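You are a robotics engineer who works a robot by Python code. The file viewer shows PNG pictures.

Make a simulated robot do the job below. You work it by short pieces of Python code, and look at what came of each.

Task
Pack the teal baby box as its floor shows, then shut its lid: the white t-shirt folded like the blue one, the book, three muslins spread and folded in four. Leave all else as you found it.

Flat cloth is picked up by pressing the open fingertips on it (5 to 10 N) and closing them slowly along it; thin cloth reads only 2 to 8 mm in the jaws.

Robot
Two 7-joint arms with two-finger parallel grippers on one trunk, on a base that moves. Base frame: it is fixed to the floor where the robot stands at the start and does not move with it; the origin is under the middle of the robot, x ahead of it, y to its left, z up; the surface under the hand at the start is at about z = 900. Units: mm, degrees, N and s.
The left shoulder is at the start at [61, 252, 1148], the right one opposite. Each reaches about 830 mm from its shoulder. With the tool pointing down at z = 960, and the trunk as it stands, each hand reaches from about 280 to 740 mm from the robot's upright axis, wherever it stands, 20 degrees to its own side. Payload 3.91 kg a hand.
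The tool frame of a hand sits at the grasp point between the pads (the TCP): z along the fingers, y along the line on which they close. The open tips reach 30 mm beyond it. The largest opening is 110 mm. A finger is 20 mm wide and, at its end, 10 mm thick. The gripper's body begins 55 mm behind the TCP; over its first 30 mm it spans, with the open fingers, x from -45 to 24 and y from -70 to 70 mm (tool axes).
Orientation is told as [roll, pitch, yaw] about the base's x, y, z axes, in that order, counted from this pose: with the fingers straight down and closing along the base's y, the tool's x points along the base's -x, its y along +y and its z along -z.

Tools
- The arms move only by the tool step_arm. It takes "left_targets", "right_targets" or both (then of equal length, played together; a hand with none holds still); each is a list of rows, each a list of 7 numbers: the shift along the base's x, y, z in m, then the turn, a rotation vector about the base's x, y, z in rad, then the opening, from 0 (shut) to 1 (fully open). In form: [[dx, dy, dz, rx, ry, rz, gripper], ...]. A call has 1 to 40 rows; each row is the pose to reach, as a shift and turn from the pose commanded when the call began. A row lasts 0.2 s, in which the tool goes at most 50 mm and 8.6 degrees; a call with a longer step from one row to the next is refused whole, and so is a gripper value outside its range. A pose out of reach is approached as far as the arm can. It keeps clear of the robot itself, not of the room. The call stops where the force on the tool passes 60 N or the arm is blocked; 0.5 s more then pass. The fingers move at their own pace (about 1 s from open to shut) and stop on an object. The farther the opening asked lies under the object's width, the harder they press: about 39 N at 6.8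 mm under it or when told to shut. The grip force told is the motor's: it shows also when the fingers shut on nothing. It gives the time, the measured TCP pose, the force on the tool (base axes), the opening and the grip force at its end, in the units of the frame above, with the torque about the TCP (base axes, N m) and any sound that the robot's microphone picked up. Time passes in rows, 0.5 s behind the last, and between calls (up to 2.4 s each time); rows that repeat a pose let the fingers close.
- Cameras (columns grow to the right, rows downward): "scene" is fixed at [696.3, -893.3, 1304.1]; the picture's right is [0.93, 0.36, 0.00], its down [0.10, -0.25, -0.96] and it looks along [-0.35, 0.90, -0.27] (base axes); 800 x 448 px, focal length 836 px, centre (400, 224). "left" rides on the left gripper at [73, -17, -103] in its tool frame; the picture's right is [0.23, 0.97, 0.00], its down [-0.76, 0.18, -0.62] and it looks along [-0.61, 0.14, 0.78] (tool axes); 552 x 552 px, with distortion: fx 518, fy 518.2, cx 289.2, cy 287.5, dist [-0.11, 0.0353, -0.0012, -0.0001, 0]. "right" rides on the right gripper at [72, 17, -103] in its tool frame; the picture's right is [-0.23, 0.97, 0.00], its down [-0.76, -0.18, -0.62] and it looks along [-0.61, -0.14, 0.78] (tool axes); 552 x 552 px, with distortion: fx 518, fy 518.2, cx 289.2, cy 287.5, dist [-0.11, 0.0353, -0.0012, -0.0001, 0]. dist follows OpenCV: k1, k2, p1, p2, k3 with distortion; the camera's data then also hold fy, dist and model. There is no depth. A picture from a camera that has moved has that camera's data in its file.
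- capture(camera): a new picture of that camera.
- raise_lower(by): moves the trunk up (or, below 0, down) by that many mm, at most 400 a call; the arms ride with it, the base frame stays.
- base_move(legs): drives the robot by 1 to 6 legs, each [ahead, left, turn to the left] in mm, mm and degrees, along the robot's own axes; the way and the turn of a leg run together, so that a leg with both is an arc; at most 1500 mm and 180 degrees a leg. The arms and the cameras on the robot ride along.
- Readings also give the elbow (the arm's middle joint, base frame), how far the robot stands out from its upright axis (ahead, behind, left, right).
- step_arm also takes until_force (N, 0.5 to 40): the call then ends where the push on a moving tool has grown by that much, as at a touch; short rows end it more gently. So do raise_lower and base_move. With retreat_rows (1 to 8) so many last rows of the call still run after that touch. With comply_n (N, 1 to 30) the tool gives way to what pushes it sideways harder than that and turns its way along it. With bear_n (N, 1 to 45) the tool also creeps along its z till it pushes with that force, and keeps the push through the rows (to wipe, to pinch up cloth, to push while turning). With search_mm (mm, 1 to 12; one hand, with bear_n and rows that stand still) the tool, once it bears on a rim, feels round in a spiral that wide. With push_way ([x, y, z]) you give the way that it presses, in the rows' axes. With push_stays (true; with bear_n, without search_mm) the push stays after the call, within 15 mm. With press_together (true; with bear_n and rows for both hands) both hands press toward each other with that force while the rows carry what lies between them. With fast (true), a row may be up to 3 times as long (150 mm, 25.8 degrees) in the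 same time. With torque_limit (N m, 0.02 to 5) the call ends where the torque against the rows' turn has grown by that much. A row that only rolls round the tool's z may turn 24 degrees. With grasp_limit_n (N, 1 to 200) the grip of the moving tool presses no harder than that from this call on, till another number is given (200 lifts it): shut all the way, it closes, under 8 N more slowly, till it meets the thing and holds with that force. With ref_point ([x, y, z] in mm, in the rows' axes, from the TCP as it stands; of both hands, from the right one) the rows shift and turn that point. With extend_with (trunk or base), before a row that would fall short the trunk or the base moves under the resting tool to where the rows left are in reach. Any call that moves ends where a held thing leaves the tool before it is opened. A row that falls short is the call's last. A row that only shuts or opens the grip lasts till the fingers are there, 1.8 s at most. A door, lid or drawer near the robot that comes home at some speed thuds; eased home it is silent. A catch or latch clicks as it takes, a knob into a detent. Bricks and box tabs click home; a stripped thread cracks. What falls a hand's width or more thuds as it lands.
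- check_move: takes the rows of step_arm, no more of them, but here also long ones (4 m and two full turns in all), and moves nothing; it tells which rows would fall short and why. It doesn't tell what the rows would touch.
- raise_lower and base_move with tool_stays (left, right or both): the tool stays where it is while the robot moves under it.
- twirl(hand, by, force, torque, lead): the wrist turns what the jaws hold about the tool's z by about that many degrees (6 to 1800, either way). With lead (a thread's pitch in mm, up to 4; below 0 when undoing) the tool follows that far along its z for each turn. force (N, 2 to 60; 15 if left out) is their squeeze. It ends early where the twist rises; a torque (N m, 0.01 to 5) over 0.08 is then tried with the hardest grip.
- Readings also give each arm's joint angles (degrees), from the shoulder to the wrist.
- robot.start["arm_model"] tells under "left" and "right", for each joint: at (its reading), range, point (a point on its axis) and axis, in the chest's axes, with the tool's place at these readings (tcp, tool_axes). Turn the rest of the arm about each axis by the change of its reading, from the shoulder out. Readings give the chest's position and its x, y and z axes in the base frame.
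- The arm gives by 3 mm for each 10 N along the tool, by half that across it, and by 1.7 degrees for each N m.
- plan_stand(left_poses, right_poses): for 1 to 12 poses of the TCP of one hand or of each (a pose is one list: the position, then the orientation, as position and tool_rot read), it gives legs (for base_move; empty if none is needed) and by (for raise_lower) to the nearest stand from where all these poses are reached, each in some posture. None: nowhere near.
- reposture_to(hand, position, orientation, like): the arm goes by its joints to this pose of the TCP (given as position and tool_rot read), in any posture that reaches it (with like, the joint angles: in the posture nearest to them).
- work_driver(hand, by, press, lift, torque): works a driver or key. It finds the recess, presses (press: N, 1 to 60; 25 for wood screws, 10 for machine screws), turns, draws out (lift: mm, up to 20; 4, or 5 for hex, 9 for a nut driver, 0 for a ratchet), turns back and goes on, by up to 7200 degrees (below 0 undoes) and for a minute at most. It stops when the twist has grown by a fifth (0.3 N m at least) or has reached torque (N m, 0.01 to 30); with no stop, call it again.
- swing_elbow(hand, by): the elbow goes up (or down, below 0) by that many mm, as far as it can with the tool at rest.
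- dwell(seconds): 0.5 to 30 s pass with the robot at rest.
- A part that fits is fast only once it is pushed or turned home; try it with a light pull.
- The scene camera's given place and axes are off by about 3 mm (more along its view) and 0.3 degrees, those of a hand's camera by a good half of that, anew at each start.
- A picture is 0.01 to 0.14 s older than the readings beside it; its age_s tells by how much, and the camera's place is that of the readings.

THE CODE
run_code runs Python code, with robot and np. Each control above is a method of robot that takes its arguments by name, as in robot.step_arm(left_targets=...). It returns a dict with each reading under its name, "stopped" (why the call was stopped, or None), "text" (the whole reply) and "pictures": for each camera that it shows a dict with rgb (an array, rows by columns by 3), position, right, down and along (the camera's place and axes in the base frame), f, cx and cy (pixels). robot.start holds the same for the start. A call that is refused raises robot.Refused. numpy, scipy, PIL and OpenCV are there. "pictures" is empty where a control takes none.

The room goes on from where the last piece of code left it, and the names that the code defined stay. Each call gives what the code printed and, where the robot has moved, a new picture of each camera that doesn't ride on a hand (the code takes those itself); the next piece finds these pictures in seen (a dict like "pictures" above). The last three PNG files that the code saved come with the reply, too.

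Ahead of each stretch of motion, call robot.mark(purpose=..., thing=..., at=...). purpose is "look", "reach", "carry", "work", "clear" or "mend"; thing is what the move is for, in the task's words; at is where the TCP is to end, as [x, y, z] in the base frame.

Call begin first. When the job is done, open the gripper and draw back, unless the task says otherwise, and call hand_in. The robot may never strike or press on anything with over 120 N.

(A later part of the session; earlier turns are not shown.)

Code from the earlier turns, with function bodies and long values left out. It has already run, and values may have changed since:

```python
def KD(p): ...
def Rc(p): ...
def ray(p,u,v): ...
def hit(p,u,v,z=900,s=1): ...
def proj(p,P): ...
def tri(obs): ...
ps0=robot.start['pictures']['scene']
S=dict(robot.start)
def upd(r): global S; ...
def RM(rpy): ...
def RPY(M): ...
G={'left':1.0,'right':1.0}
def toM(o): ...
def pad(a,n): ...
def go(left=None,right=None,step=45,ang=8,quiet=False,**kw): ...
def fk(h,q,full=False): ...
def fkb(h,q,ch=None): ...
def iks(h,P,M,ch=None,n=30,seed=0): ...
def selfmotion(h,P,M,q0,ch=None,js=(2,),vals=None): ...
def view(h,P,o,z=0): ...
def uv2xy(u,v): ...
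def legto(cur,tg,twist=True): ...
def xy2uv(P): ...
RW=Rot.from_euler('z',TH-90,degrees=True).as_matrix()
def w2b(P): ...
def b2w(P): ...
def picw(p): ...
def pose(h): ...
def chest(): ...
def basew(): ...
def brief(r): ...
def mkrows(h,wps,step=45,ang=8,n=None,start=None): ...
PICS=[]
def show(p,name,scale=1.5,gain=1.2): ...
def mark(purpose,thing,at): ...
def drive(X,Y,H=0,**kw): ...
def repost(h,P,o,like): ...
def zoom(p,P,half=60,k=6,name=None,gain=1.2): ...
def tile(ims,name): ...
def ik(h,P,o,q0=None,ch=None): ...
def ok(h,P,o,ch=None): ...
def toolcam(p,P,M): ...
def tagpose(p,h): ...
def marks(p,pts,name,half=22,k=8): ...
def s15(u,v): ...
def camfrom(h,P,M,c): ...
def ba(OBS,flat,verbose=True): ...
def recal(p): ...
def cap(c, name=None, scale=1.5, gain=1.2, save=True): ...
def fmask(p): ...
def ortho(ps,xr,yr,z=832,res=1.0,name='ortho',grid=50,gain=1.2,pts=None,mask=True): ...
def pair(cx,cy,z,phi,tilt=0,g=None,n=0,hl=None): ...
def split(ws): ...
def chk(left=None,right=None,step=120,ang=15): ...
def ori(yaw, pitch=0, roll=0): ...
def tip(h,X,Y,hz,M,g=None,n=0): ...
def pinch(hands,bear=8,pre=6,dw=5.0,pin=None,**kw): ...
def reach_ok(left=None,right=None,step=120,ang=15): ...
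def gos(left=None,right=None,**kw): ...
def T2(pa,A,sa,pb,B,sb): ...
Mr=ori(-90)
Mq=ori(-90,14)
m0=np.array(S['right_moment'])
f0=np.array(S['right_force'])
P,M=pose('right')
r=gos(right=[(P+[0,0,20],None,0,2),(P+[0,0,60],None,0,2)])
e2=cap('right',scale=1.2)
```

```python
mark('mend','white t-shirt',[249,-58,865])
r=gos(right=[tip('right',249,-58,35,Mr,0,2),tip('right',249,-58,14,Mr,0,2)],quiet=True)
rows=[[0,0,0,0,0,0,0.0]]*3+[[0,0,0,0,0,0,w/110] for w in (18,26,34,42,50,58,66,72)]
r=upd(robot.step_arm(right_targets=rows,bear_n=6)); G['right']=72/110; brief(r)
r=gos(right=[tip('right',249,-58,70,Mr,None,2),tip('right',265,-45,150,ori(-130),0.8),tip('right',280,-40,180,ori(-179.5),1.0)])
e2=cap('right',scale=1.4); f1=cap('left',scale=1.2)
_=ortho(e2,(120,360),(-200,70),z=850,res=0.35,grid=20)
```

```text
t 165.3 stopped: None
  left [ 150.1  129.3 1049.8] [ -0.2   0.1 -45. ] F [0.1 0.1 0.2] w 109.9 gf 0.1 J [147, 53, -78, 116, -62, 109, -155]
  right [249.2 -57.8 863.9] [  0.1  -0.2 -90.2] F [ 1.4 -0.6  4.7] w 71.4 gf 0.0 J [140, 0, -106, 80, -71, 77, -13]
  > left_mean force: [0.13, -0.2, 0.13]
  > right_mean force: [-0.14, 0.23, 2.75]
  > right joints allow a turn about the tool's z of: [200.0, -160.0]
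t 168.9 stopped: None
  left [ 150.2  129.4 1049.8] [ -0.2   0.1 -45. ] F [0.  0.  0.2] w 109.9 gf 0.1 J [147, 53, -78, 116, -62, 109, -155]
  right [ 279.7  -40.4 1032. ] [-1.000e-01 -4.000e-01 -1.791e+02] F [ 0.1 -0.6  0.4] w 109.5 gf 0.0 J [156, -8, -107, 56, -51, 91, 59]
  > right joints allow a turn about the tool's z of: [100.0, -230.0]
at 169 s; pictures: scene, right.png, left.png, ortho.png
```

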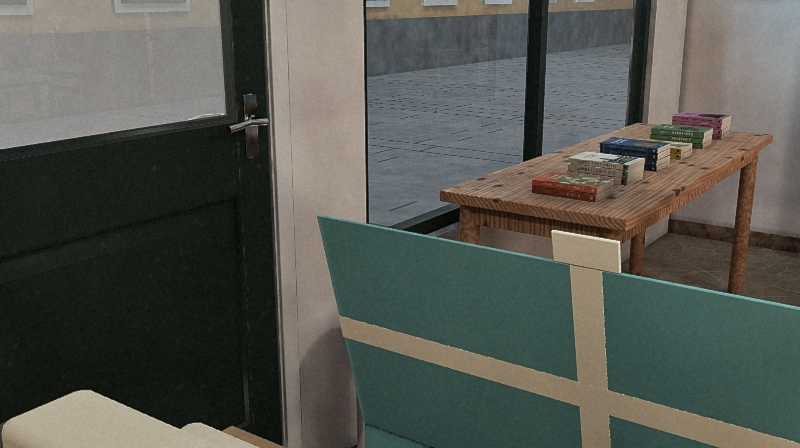

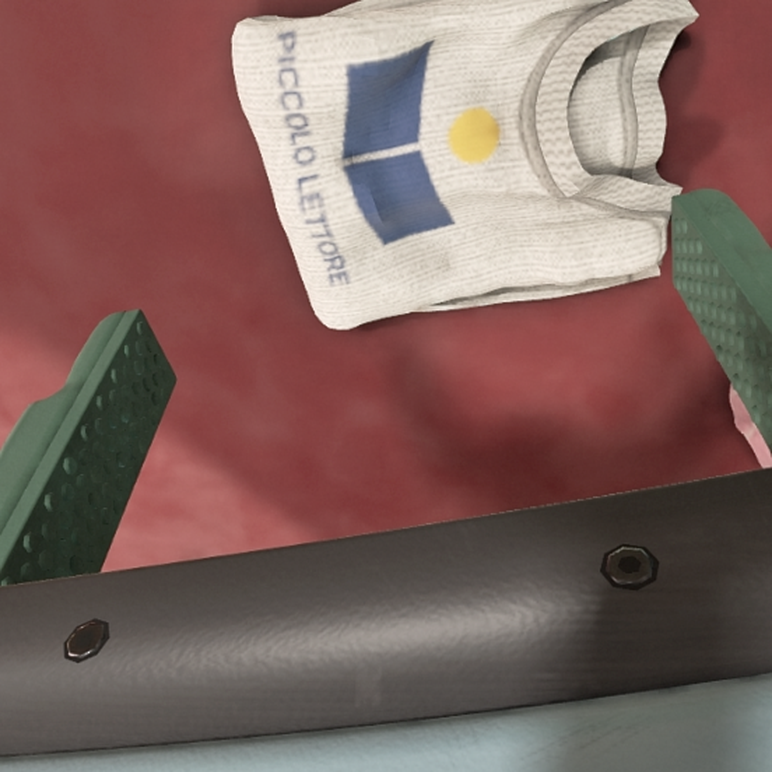

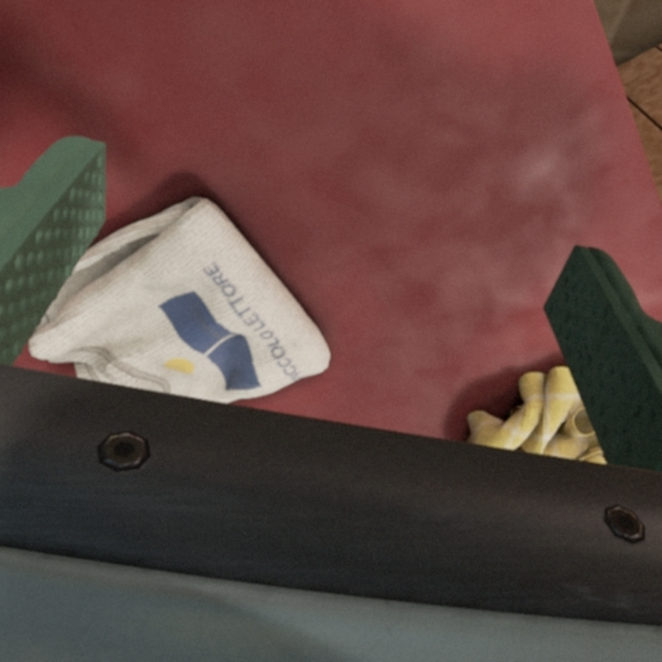

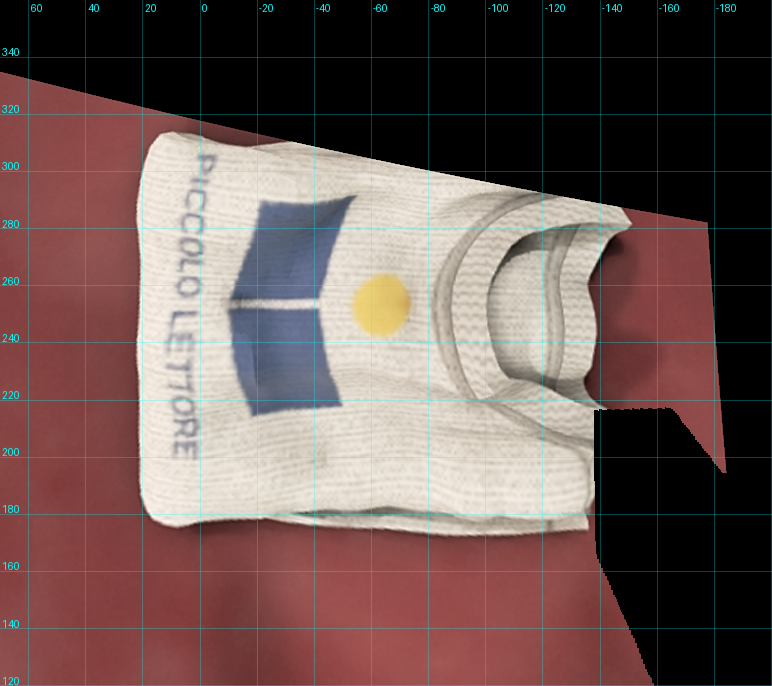

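```python
def findpic(side,P,tol=6):
    return [p for p in PICS if p['side']==side and np.linalg.norm(p['P']-P)<tol]
pa=findpic('right',[189,-260,1080])[0]; pb=findpic('right',[90,-339,1080])[0]
print('rim front-left',T2(pa,(464,204),1.3,pb,(395,462),1.4))
print('foot front-left',T2(pa,(451,146),1.3,pb,(397,384),1.4))
print('divider rim front',T2(pa,(65,167),1.3,pb,(72,257),1.4))
print('icon sleeve',T2(pa,(357,308),1.3,pb,(243,450),1.4))
print('floor back-left',hit(pa,392,451,827,1.3),'floor back-right',hit(pa,139,428,827,1.3),'hinge',hit(pa,105,502,893,1.3),hit(pa,255,511,893,1.3))
print('lid corner etc', [b2w(hit(ps0,*uv,z=z)).round() for uv in[(318,216)] for z in (1080,1100,1120)], [b2w(hit(ps0,365,424,z=z)).round() for z in (880,900)])
_=ortho(pa,(200,520),(-520,-150),z=827,res=0.5,grid=20)
```

```text
rim front-left (array([ 237.8, -212.8,  897.4]), [1.3, 1.3])
foot front-left (array([ 235.7, -213.3,  830.2]), [1.0, 1.0])
divider rim front (array([ 248.1, -400.6,  884.1]), [1.4, 1.4])
icon sleeve (array([ 343.8, -252.5,  830.7]), [1.0, 1.0])
floor back-left [ 470.77648565 -213.75726774  827.        ] floor back-right [ 470.34498961 -401.50719115  827.        ] hinge [ 476.96654257 -407.78146712  893.        ] [ 472.14582771 -306.94028165  893.        ]
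lid corner etc [array([ 439., -799., 1080.]), array([ 495., -749., 1100.]), array([ 550., -699., 1120.])] [array([ 467., -718.,  880.]), array([ 495., -695.,  900.])]
at 169 s; pictures: ortho.png
```

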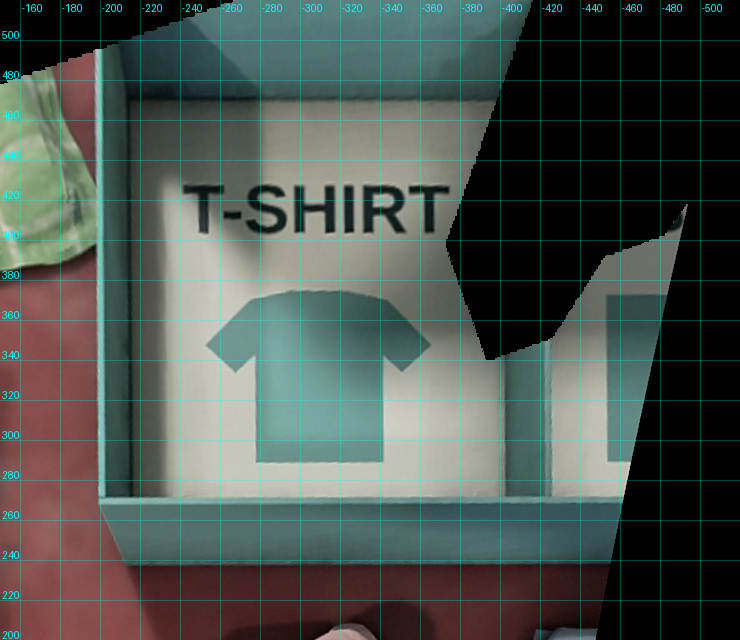

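```python
mark('reach','white t-shirt',[247,5,860])
Mt=ori(-179.9,0,-15)
r=gos(left=[([110,200,1050],[0,0,-45],1.0)],right=[tip('right',262,-15,130,ori(-179.9,0,-5),0.6,2),tip('right',247,4,60,Mt,0.46,2),tip('right',247,4,17,Mt,0.46,3)])
e2=cap('right',scale=1.2)
```

```text
7 right hand would fall short: row 2, 3, 4, 5, 6, 7 (row 2: the arm would meet the robot's body; short by 29.0 mm and 3.0 degrees; no clear posture reaches the last pose from here; it does with the base 71.0 mm ahead and 71.0 to the left; it does with the tool turned by [-4.0, -15.0, 0.0] degrees about the base axes; with extend_with the robot looks for a place from which the rows are in reach)
Traceback (most recent call last):
  File "code63", line 4, in <module>
    r=gos(left=[([110,200,1050],[0,0,-45],1.0)],right=[tip('right',262,-15,130,ori(-179.9,0,-5),0.6,2),tip('right',247,4,60,Mt,0.46,2),tip('right',247,4,17,Mt,0.46,3)])
  File "code47", line 12, in gos
    if not reach_ok(left,right,kw.get('step',45),kw.get('ang',8)): raise RuntimeError('out of reach, not moved')
                                                                   ^^^^^^^^^^^^^^^^^^^^^^^^^^^^^^^^^^^^^^^^^^^^^
RuntimeError: out of reach, not moved
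at 169 s; pictures: scene
```

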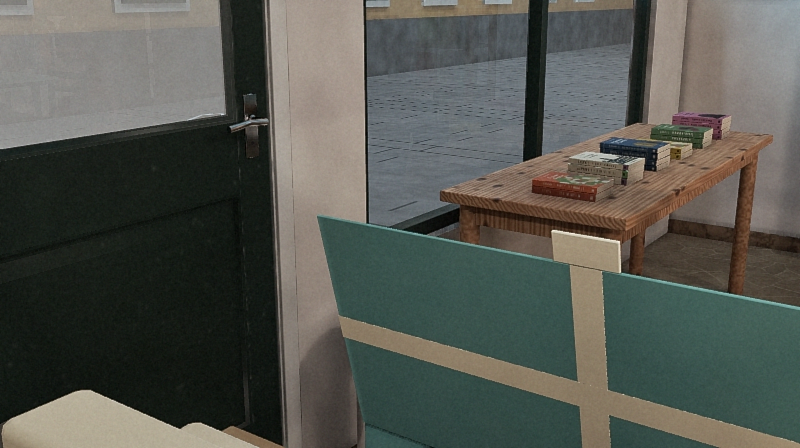

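```python
Mt=ori(0,0,-15)
L=[([170,110,1030],[0,0,-30],0.9,6),tip('left',235,30,110,ori(0,0,-10),0.55,4),tip('left',247,4,55,Mt,0.46,2),tip('left',247,4,18,Mt,0.46,3)]
Rr=[([190,-200,1060],[0,0,-110],1.0),([120,-300,1070],[0,0,-40],1.0)]
r=gos(left=L,right=Rr)
f1=cap('left',scale=1.2)
```

```text
t 173.2 stopped: None
  left [246.6  11.7 864.8] [-14.6   0.1  -0. ] F [ 0.1 -0.1  0.4] w 50.7 gf 0.0 J [128, 40, -92, 107, -80, 76, -114]
  right [ 120.1 -299.5 1070.5] [ -0.1   0.3 -40.1] F [ 0.3 -0.4  0.3] w 109.5 gf 0.1 J [151, 44, -77, 118, -56, 107, -58]
  > left joints allow a turn about the tool's z of: [50.0, -290.0]
  > right joints allow a turn about the tool's z of: [230.0, -120.0]
at 173 s; pictures: scene, left.png
```

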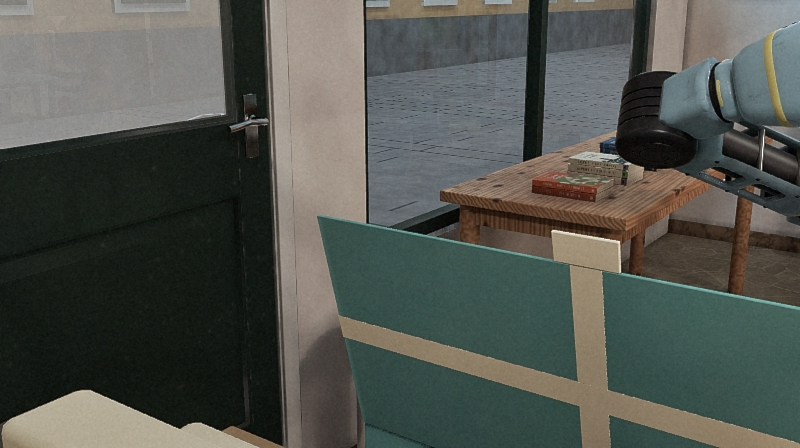

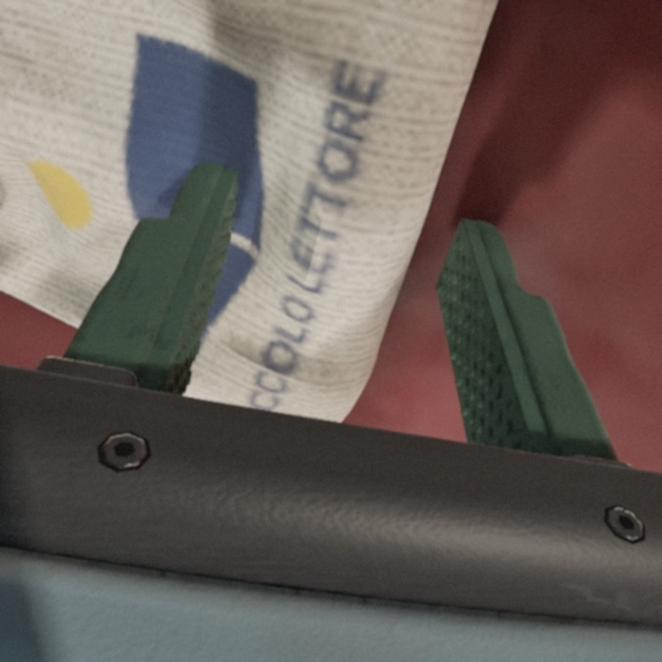

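```python
mark('carry','white t-shirt',[305,-307,865])
r=pinch(['left'],bear=7,pre=6,dw=5,pin={'left':[0,-1,-0.26]},grasp_limit_n=30)
f1=cap('left',scale=1.2)
```

```text
t 176.7 stopped: None
  left [246.8  -8.3 852.9] [-15.1   0.1  -0.1] F [0.1 1.3 7.1] w 7.8 gf 27.4 J [126, 37, -92, 106, -82, 74, -112]
  right [ 119.3 -299.4 1070.7] [  0.    0.2 -40.2] F [ 0.3 -0.4  0.5] w 109.5 gf 0.1 J [151, 44, -77, 118, -56, 106, -58]
  > left_mean force: [1.65, -0.48, 8.03]
  > right_mean force: [-0.52, -0.19, 0.48]
  > left joints allow a turn about the tool's z of: [60.0, -310.0]
at 177 s; pictures: scene, left.png
```

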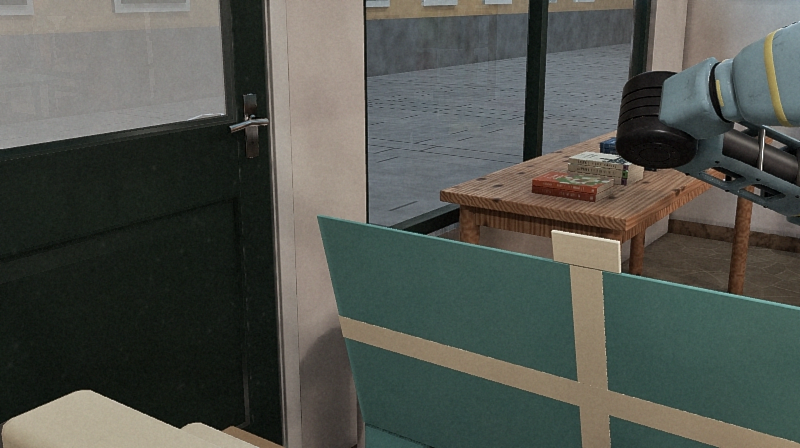

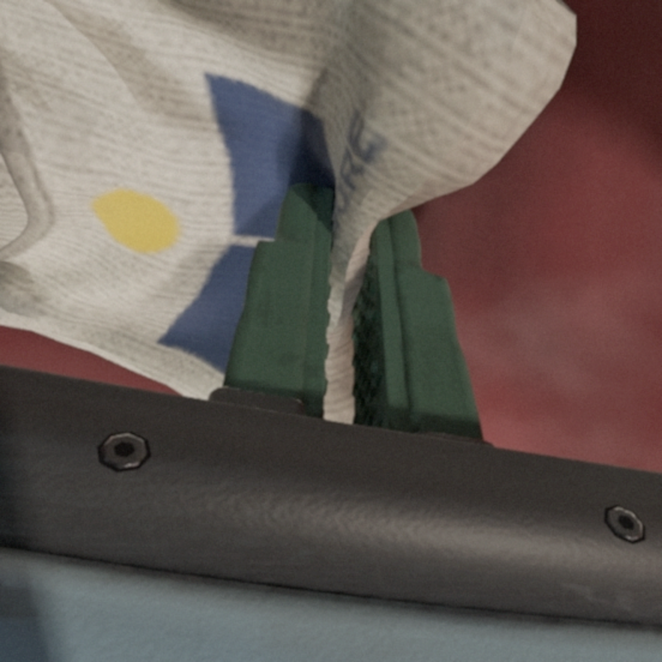

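```python
L=[tip('left',247,-20,25,ori(0,0,-15),0,2),tip('left',247,-42,80,ori(0,0,-12),0,3),tip('left',247,-66,150,ori(0,0,-8),0,3),tip('left',250,-75,200,ori(0,0,-5),0,2)]
Rr=[([90,-300,1060],[14,-12,40],1.0)]
r=gos(left=L,right=Rr)
e2=cap('right',scale=1.5); f1=cap('left',scale=1.0)
```

```text
t 179.4 stopped: None
  left [ 250.5  -72.9 1045.1] [-4.8  0.1  0.2] F [ 0.1 -0.1 -0.3] w 7.0 gf 31.0 J [146, 18, -84, 85, -67, 98, -108]
  right [  90.3 -299.3 1059.9] [ 14.2 -12.   40.3] F [ 0.2 -0.9  0.6] w 109.5 gf 0.1 J [134, 53, -57, 127, -54, 98, -137]
  > left joints allow a turn about the tool's z of: [60.0, -290.0]
  > right joints allow a turn about the tool's z of: [320.0, -40.0]
at 181 s; pictures: scene, right.png, left.png
```

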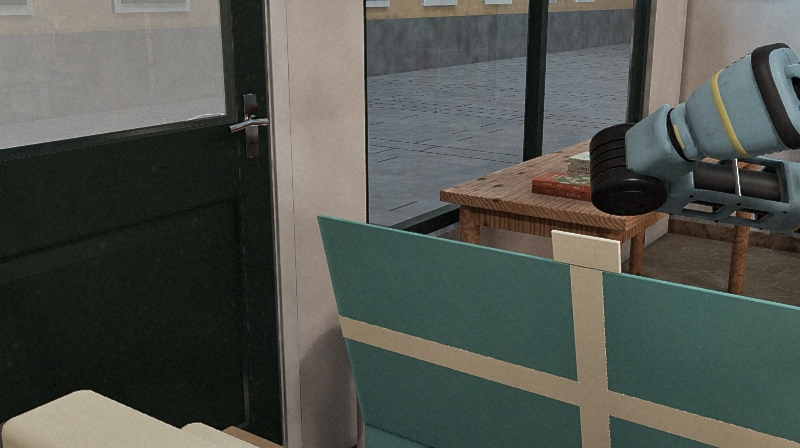

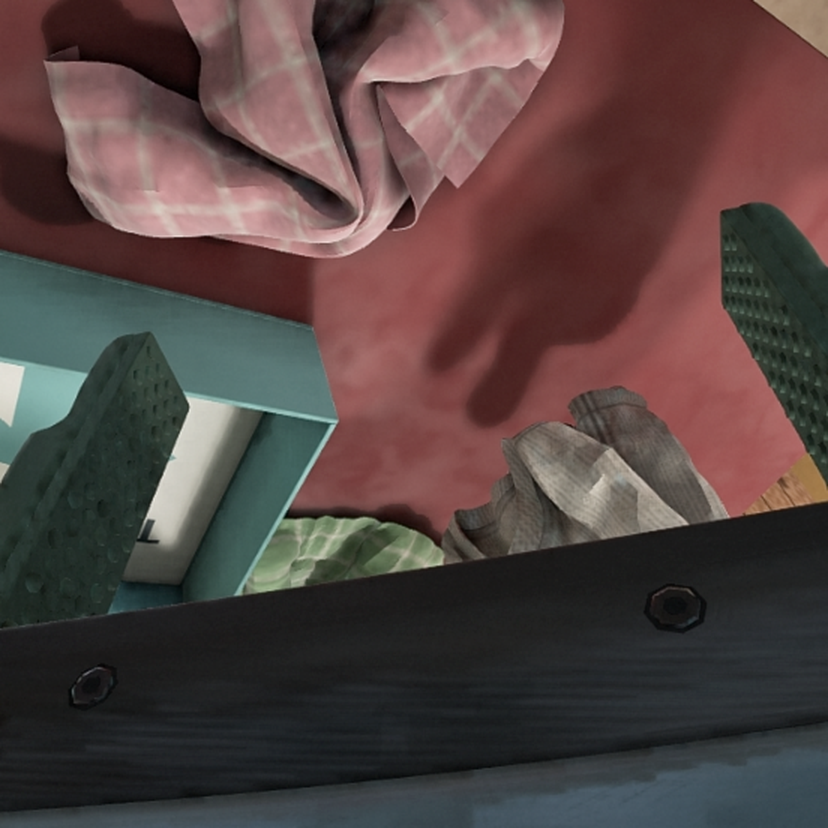

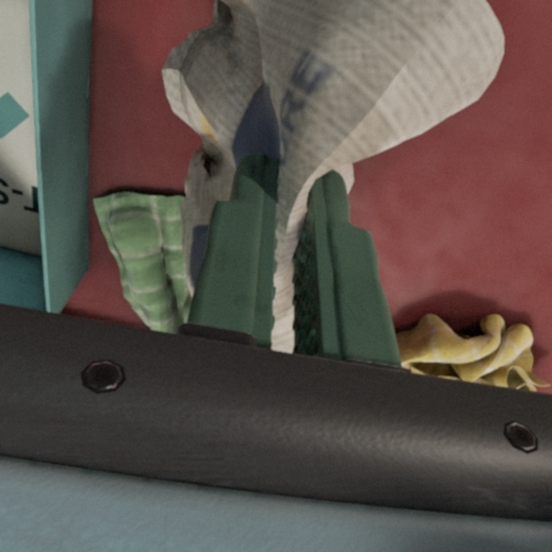

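```python
L=[tip('left',275,-50,235,ori(40,-4,-3),0,5),tip('left',310,-10,250,ori(90,-10,0),0,6)]
Rr=[([170,-220,1080],[14,-8,45],1.0,8)]
r=gos(left=L,right=Rr)
r=drive(-245,-415); brief(r)
e2=cap('right',scale=1.5); f1=cap('left',scale=1.2)
```

```text
t 185.2 stopped: None
  left [ 304.3   -9.6 1096.5] [-10.1  -0.1  90.2] F [-0.1  0.2 -0.3] w 7.0 gf 30.6 J [157, 21, -96, 78, -69, 96, -32]
  right [ 169.5 -220.7 1079.8] [13.9 -7.9 44.6] F [ 0.  -0.5  0.6] w 109.5 gf 0.1 J [137, 33, -64, 105, -61, 103, -143]
  > left joints allow a turn about the tool's z of: [140.0, -210.0]
  > right joints allow a turn about the tool's z of: [330.0, -30.0]
base [-2.411e+02 -4.113e+02  3.000e-01] [610.0, 320.0, 420.0, 490.0] None
t 188.5 stopped: None
  left [ 315.5 -305.1 1097.1] [-10.1  -0.2  90. ] F [-0.1 -0.2 -0.2] w 7.0 gf 30.7 J [157, 21, -96, 78, -69, 96, -32]
  right [ 181.7 -515.8 1079.5] [14.  -8.  44.6] F [-0.  -1.   0.6] w 109.5 gf 0.1 J [137, 33, -64, 105, -61, 103, -143]
at 190 s; pictures: scene, right.png, left.png
```

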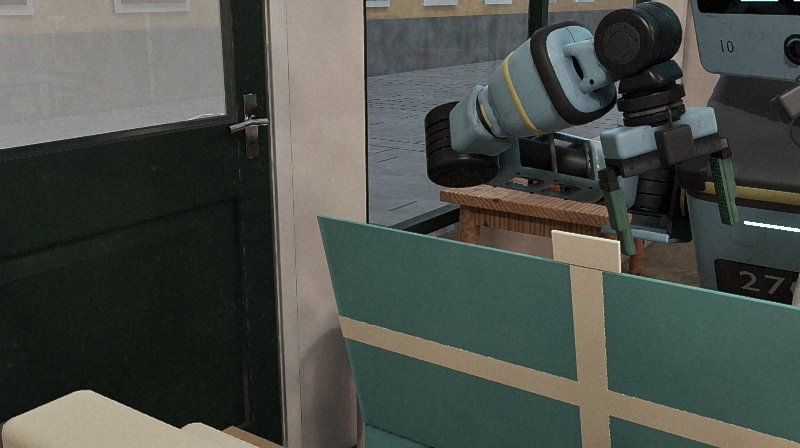

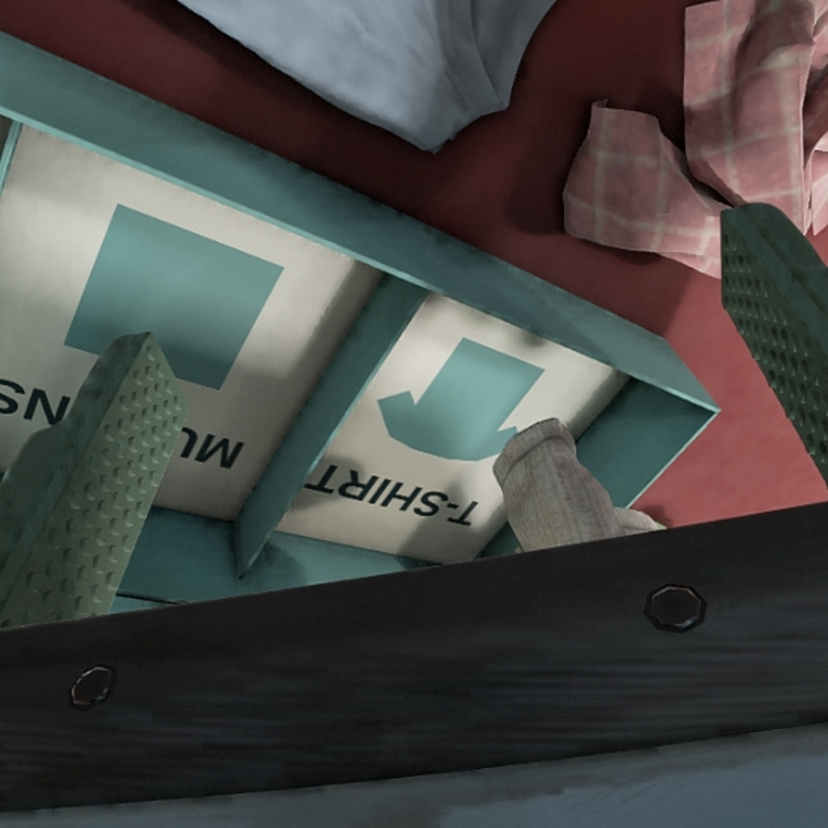

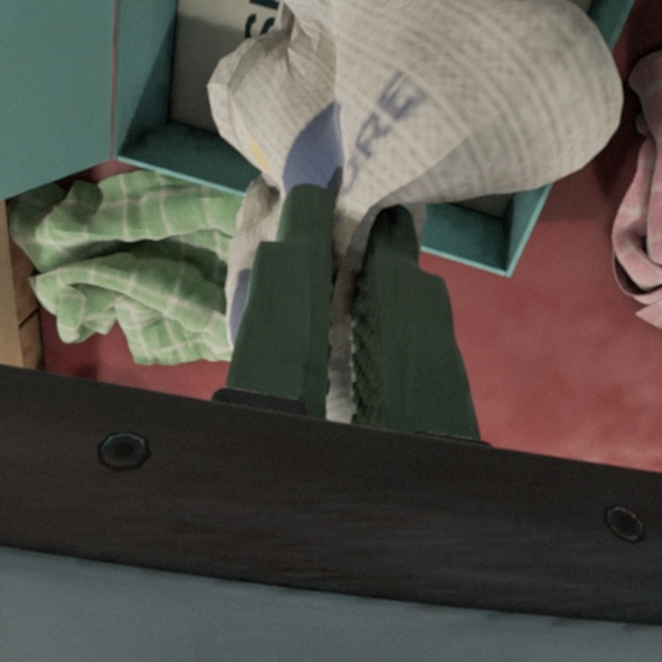

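```python
print('front-left rim',T2(f1,(510,275),1.2,e2,(718,411),1.5),'back-left rim',hit(f1,118,158,897,1.2).round(1),'divider',hit(e2,428,292,884,1.5).round(1),hit(e2,240,578,884,1.5).round(1))
L=[tip('left',385,-308,240,ori(90,-12),0,2),tip('left',408,-308,200,ori(90,-14),0,2),tip('left',412,-308,168,ori(90,-15),0,2)]
r=gos(left=L)
e2=cap('right',scale=1.5); f1=cap('left',scale=1.0)
```

```text
front-left rim (array([ 238.1, -213.1,  898.9]), [1.0, 1.0]) back-left rim [ 463.8 -211.3  897. ] divider [ 247.7 -408.7  884. ] [ 458.4 -408.   884. ]
t 194.5 stopped: None
  left [ 404.2 -305.9 1014.5] [-14.9   0.2  89.8] F [-0.   0.4 -0.4] w 6.7 gf 30.0 J [147, 16, -99, 67, -79, 86, -40]
  right [ 181.7 -514.2 1079.6] [13.9 -7.9 44.6] F [-0.  -0.7  0.7] w 109.5 gf 0.1 J [137, 33, -64, 105, -61, 103, -143]
  > left joints allow a turn about the tool's z of: [130.0, -220.0]
at 196 s; pictures: scene, right.png, left.png
```

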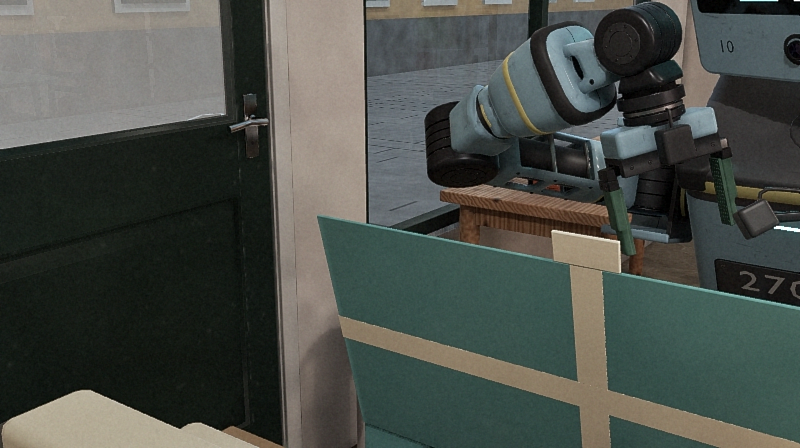

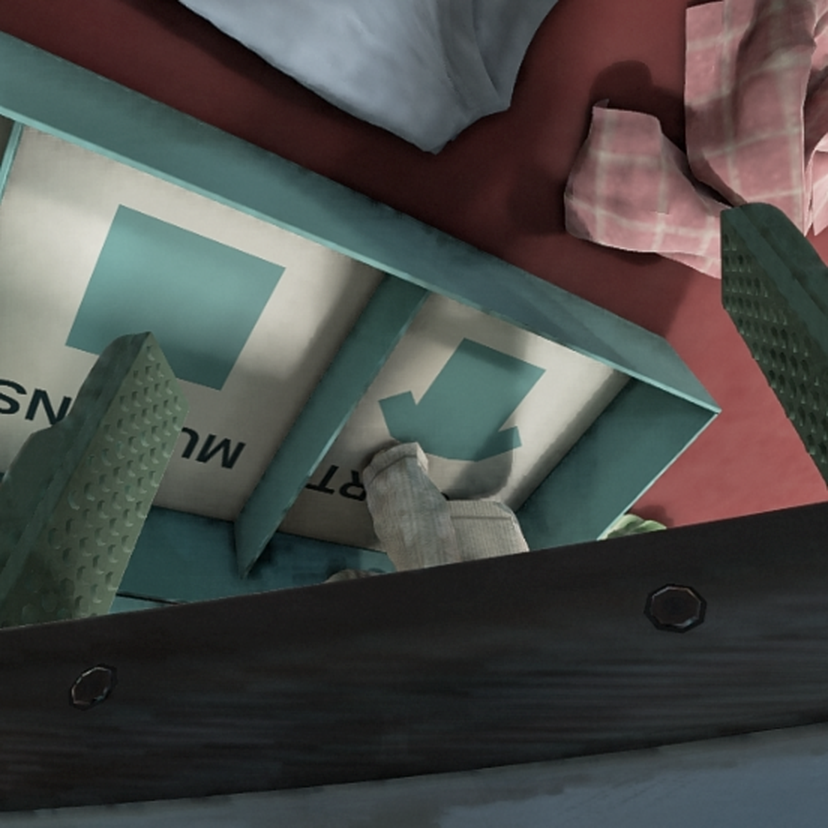

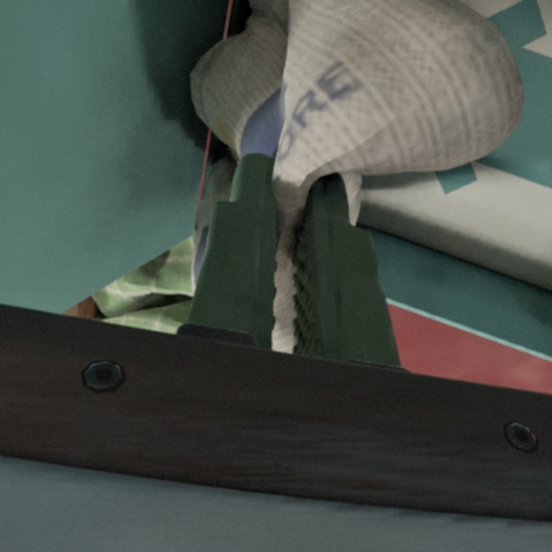

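```python
for uv,Y in(((415,445),-360),((500,500),-250)):
    o,d=ray(e2,uv[0]/1.5,uv[1]/1.5); print((o+d*(Y-o[1])/d[1]).round())
L=[tip('left',434,-308,165,ori(90,-20),0,2),tip('left',430,-308,148,ori(90,-22),0,2),tip('left',408,-308,132,ori(90,-25),0,2),tip('left',375,-308,112,ori(90,-28),0,2),tip('left',345,-308,86,ori(90,-28),0,2)]
r=gos(left=L)
e2=cap('right',scale=1.5); f1=cap('left',scale=1.0)
```

```text
[ 335. -360.  879.]
[ 382. -250.  846.]
t 201.8 stopped: None
  left [ 331.2 -308.5  930.9] [-27.9   0.   90.2] F [-0.1  0.2 -0.2] w 6.7 gf 29.7 J [147, 27, -107, 104, -99, 72, -10]
  right [ 181.8 -514.2 1079.5] [13.9 -7.9 44.6] F [-0.  -0.6  0.9] w 109.5 gf 0.0 J [137, 33, -64, 105, -61, 103, -143]
  > left joints allow a turn about the tool's z of: [160.0, -180.0]
at 202 s; pictures: scene, right.png, left.png
```

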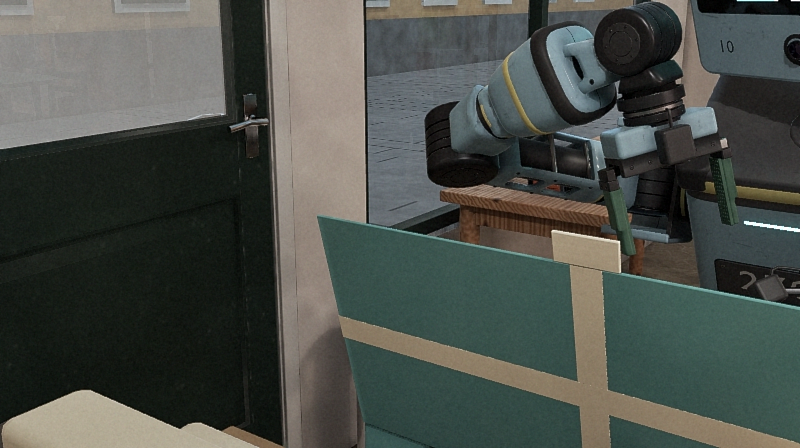

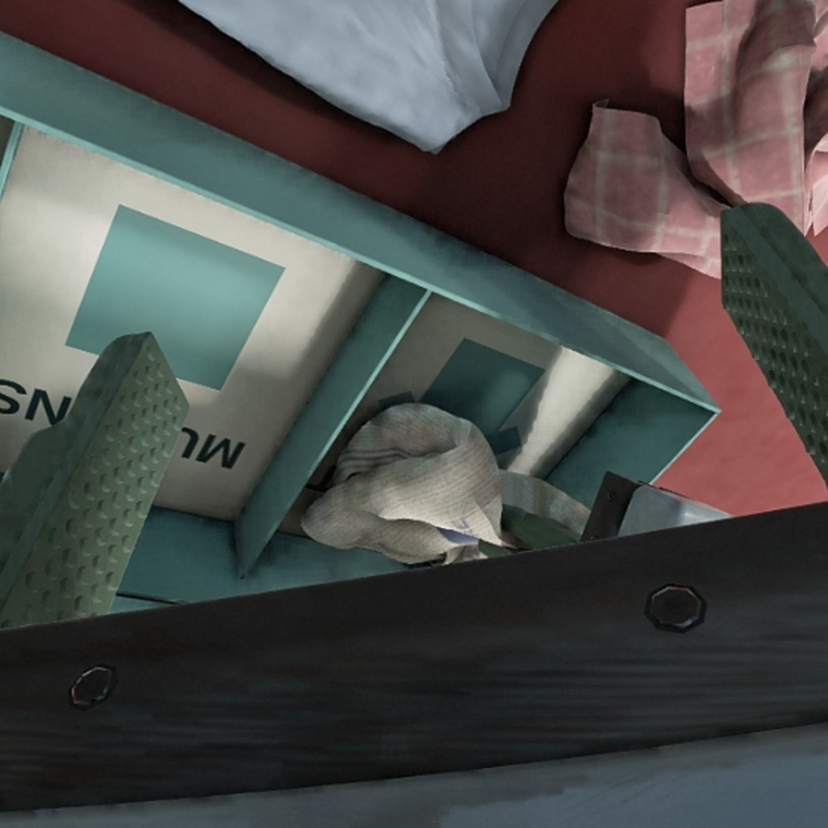

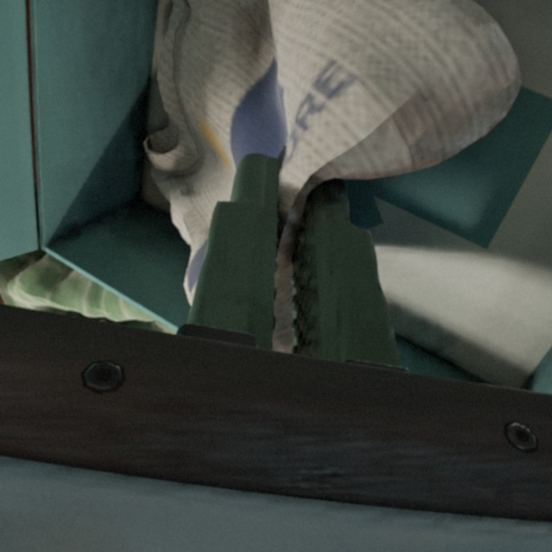

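```python
L=[tip('left',318,-308,58,ori(90,-24),0,2),tip('left',298,-308,34,ori(90,-17),0,2),tip('left',292,-308,20,ori(90,-13),0,2)]
r=gos(left=L)
f1=cap('left','l0',scale=1.0)
mark('clear','white t-shirt',[250,-300,1060])
L=[tip('left',293,-308,20,ori(90,-13),0.2,2),tip('left',288,-308,45,ori(90,-10),0.24,2),tip('left',283,-308,100,ori(90,-6),0.3,2),([260,-300,1060],[0,0,-10],1.0)]
r=gos(left=L)
e2=cap('right',scale=1.5); f1=cap('left',scale=1.5)
```

```text
t 203.6 stopped: None
  left [ 285.  -308.1  867.3] [-13.3  -0.2  89.9] F [0.  0.2 0.4] w 6.7 gf 30.5 J [142, 27, -109, 106, -90, 72, -12]
  right [ 181.8 -514.1 1079.6] [13.9 -7.9 44.6] F [-0.  -0.7  0.8] w 109.5 gf 0.0 J [137, 33, -64, 105, -61, 103, -143]
  > left joints allow a turn about the tool's z of: [160.0, -180.0]
t 208.0 stopped: None
  left [ 260.1 -299.7 1059.8] [ -0.1   0.1 -10.1] F [ 0.2 -0.  -0.2] w 109.9 gf 0.2 J [149, 25, -87, 89, -66, 103, -123]
  right [ 181.8 -514.2 1079.6] [13.9 -7.9 44.6] F [ 0.1 -0.6  0.7] w 109.5 gf 0.1 J [137, 33, -64, 104, -61, 103, -143]
  > left joints allow a turn about the tool's z of: [50.0, -300.0]
at 208 s; pictures: scene, l0.png, right.png, left.png
```

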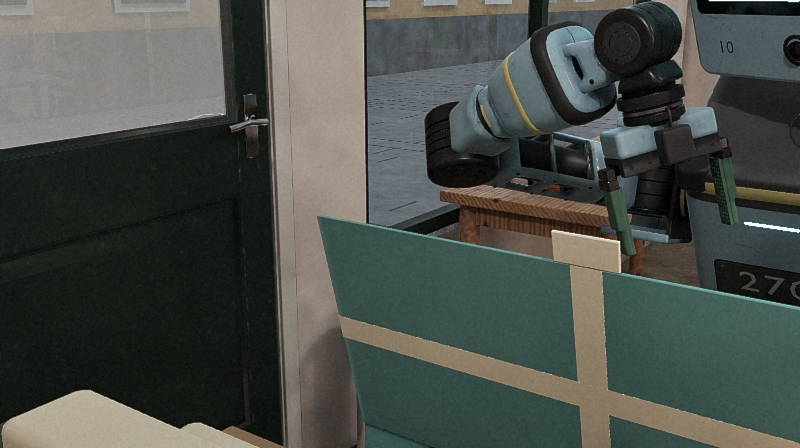

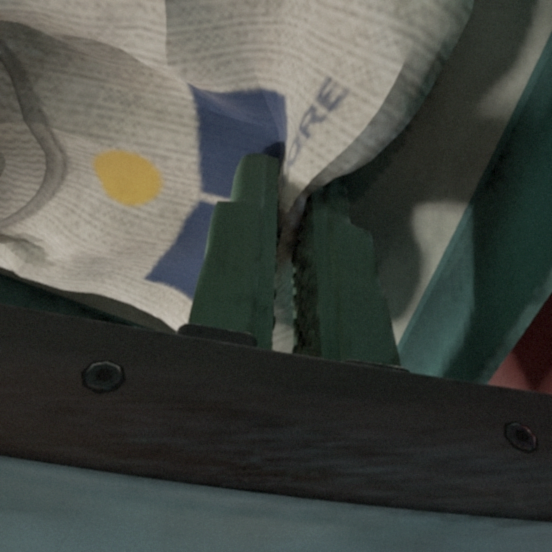

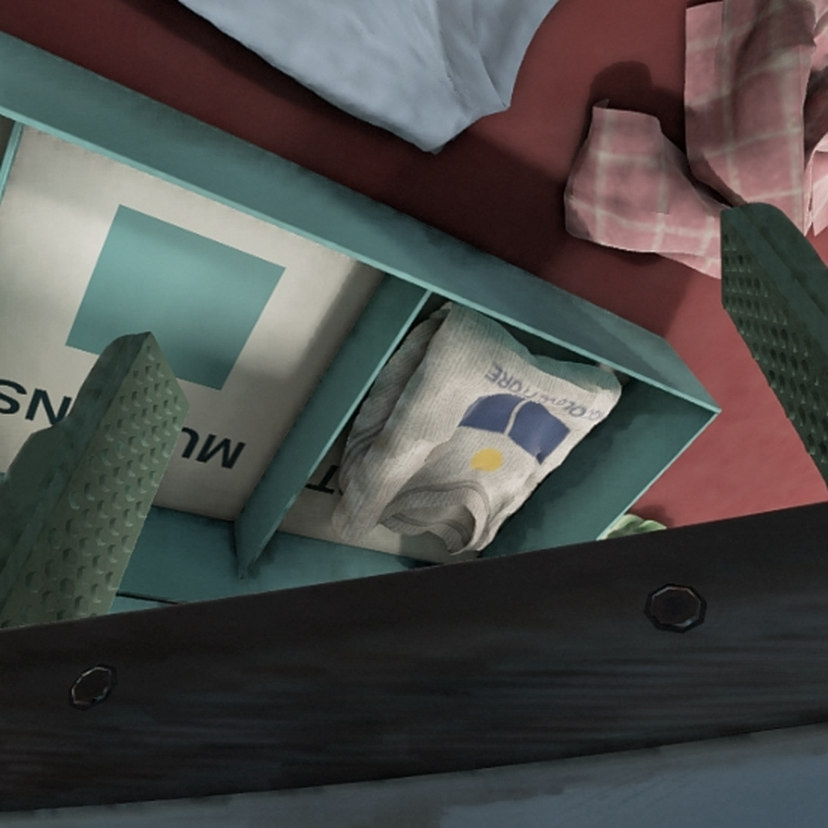

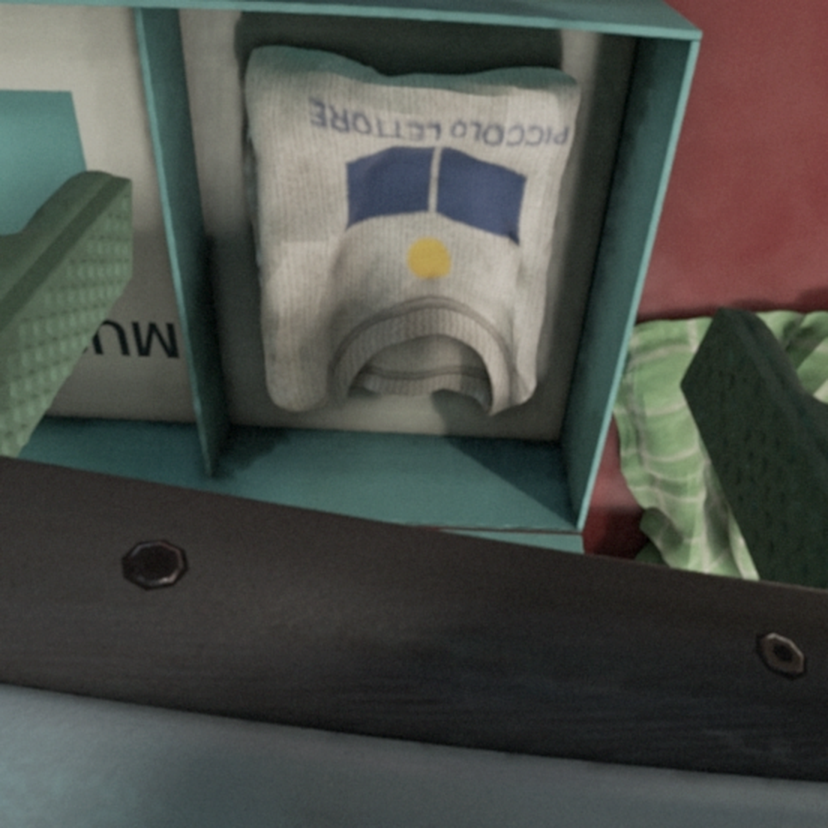

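```python
for n,A,B in [('sun',(429,258),(487,460)),('book corner',(520,246),(541,464)),('book corner2',(347,228),(459,426)),('fold corner R',(255,50),(452,305)),('fold corner L',(577,78),(617,372)),('shoulder R',(292,410),(345,540)),('collar L',(493,414),(455,555))]:
    print(n,T2(f1,A,1.5,e2,B,1.5))
tile([ortho(f1,(230,480),(-420,-190),z=858,res=0.4,grid=20,name=None),zoom(e2,[360,-330,850],80,4,gain=1.5)],'o')
```

```text
sun (array([ 340.5, -299.9,  865.5]), [0.2, 0.2])
book corner (array([ 332.4, -262.3,  865.2]), [0.5, 0.5])
book corner2 (array([ 325.4, -333.5,  866.8]), [2.5, 2.5])
fold corner R (array([ 265. , -370.7,  846.3]), [0.1, 0.1])
fold corner L (array([ 266. , -245.6,  847.2]), [2.8, 2.8])
shoulder R (array([ 414.9, -360.4,  879.6]), [0.0, 0.0])
collar L (array([ 425.4, -264.8,  862.3]), [0.1, 0.1])
at 208 s; pictures: o.png
```

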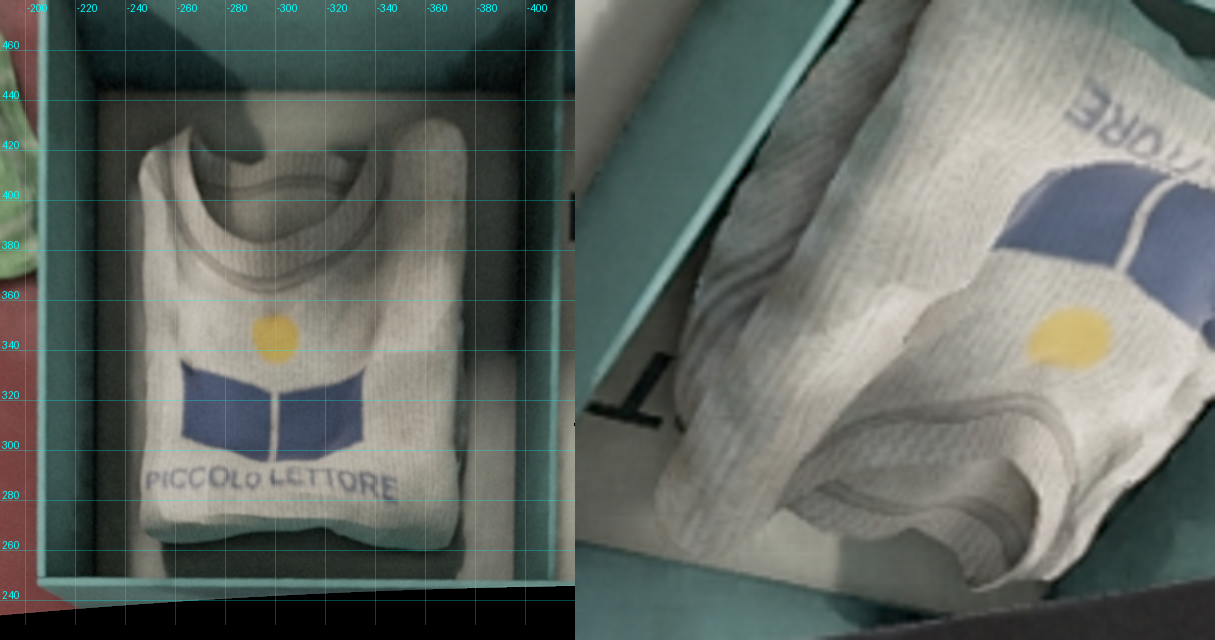

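```python
mark('look','white t-shirt in the box',[400,-300,1075])
L=[([330,-300,1075],ori(70,0),1.0),([402,-300,1075],ori(165,-6),1.0)]
Rr=[([75,-655,1040],[0,3,8],1.0,16)]
r=gos(left=L,right=Rr)
e2=cap('right',scale=1.3); f2=cap('left',scale=1.6,gain=1.5)
print(f2['position'])
```

```text
t 213.1 stopped: None
  left [ 401.8 -299.9 1074.6] [ -1.3   5.7 165. ] F [-0.2  0.   0.1] w 109.9 gf 0.0 J [154, 8, -108, 47, -62, 96, 21]
  right [  75.2 -654.4 1039.5] [0.1 3.1 8. ] F [ 0.2 -0.6  0.6] w 109.5 gf 0.1 J [146, 58, -72, 131, -51, 109, -106]
  > left joints allow a turn about the tool's z of: [190.0, -160.0]
  > right joints allow a turn about the tool's z of: [280.0, -70.0]
[ 463.20864988 -307.92586822 1182.32413329]
at 213 s; pictures: scene, right.png, left.png
```

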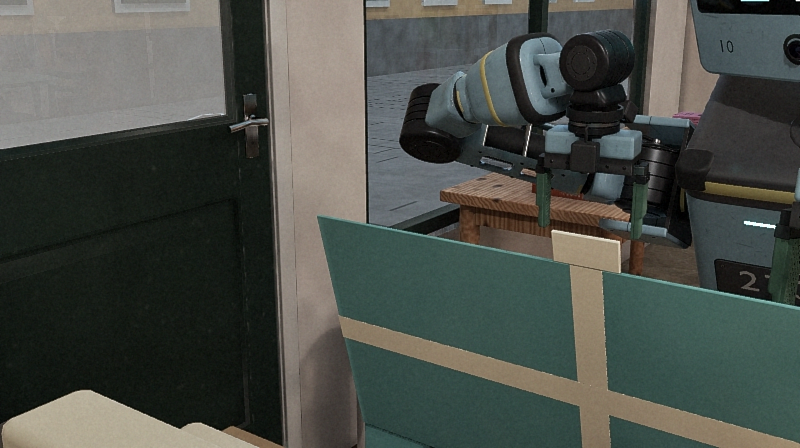

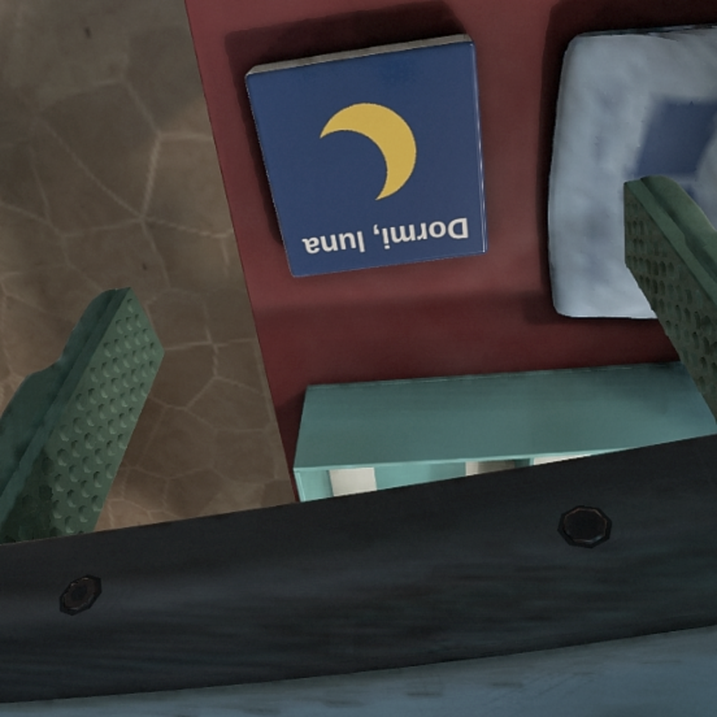

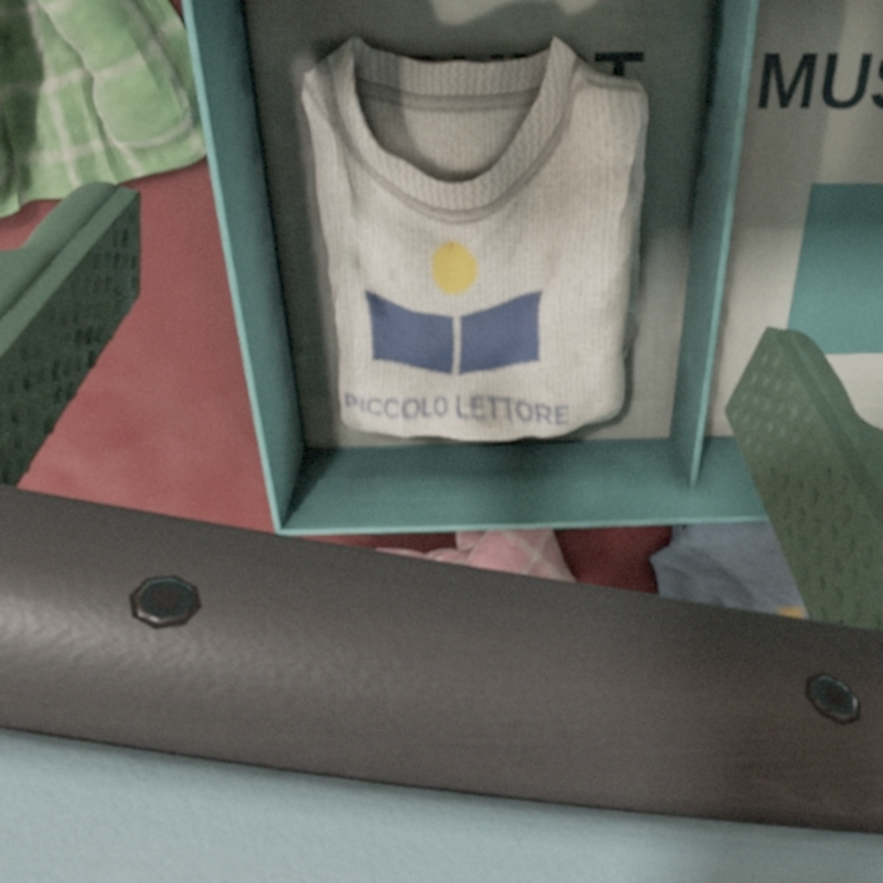

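```python
mark('mend','white t-shirt',[300,-308,860])
L=[([330,-308,1020],ori(110,-3),0.7),tip('left',291,-308,100,ori(90,-2),0.42,2),tip('left',291,-308,60,ori(90,-2),0.42,2)]
Rr=[([170,-540,1050],[14,-8,48],1.0,10)]
r=gos(left=L,right=Rr)
f2=cap('left',scale=1.3,gain=1.5)
_=ortho(f2,(220,360),(-380,-220),z=845,res=0.3,grid=10,mask=False,gain=1.5,pts=[(268,-298),(268,-318)])
print(hit(f2,0,0,897))
```

```text
t 216.1 stopped: None
  left [ 290.1 -308.4  907.9] [-2.  0. 90.] F [0.1 0.2 0.2] w 46.2 gf 0.0 J [145, 25, -106, 95, -73, 80, -24]
  right [ 170.2 -541.  1050.3] [14.  -8.2 48. ] F [ 0.  -0.4  0.6] w 109.5 gf 0.0 J [136, 40, -68, 111, -60, 99, -148]
  > left joints allow a turn about the tool's z of: [150.0, -210.0]
  > right joints allow a turn about the tool's z of: [330.0, -30.0]
[ 357.76359322 -348.77593628  897.        ]
at 216 s; pictures: scene, left.png, ortho.png
```

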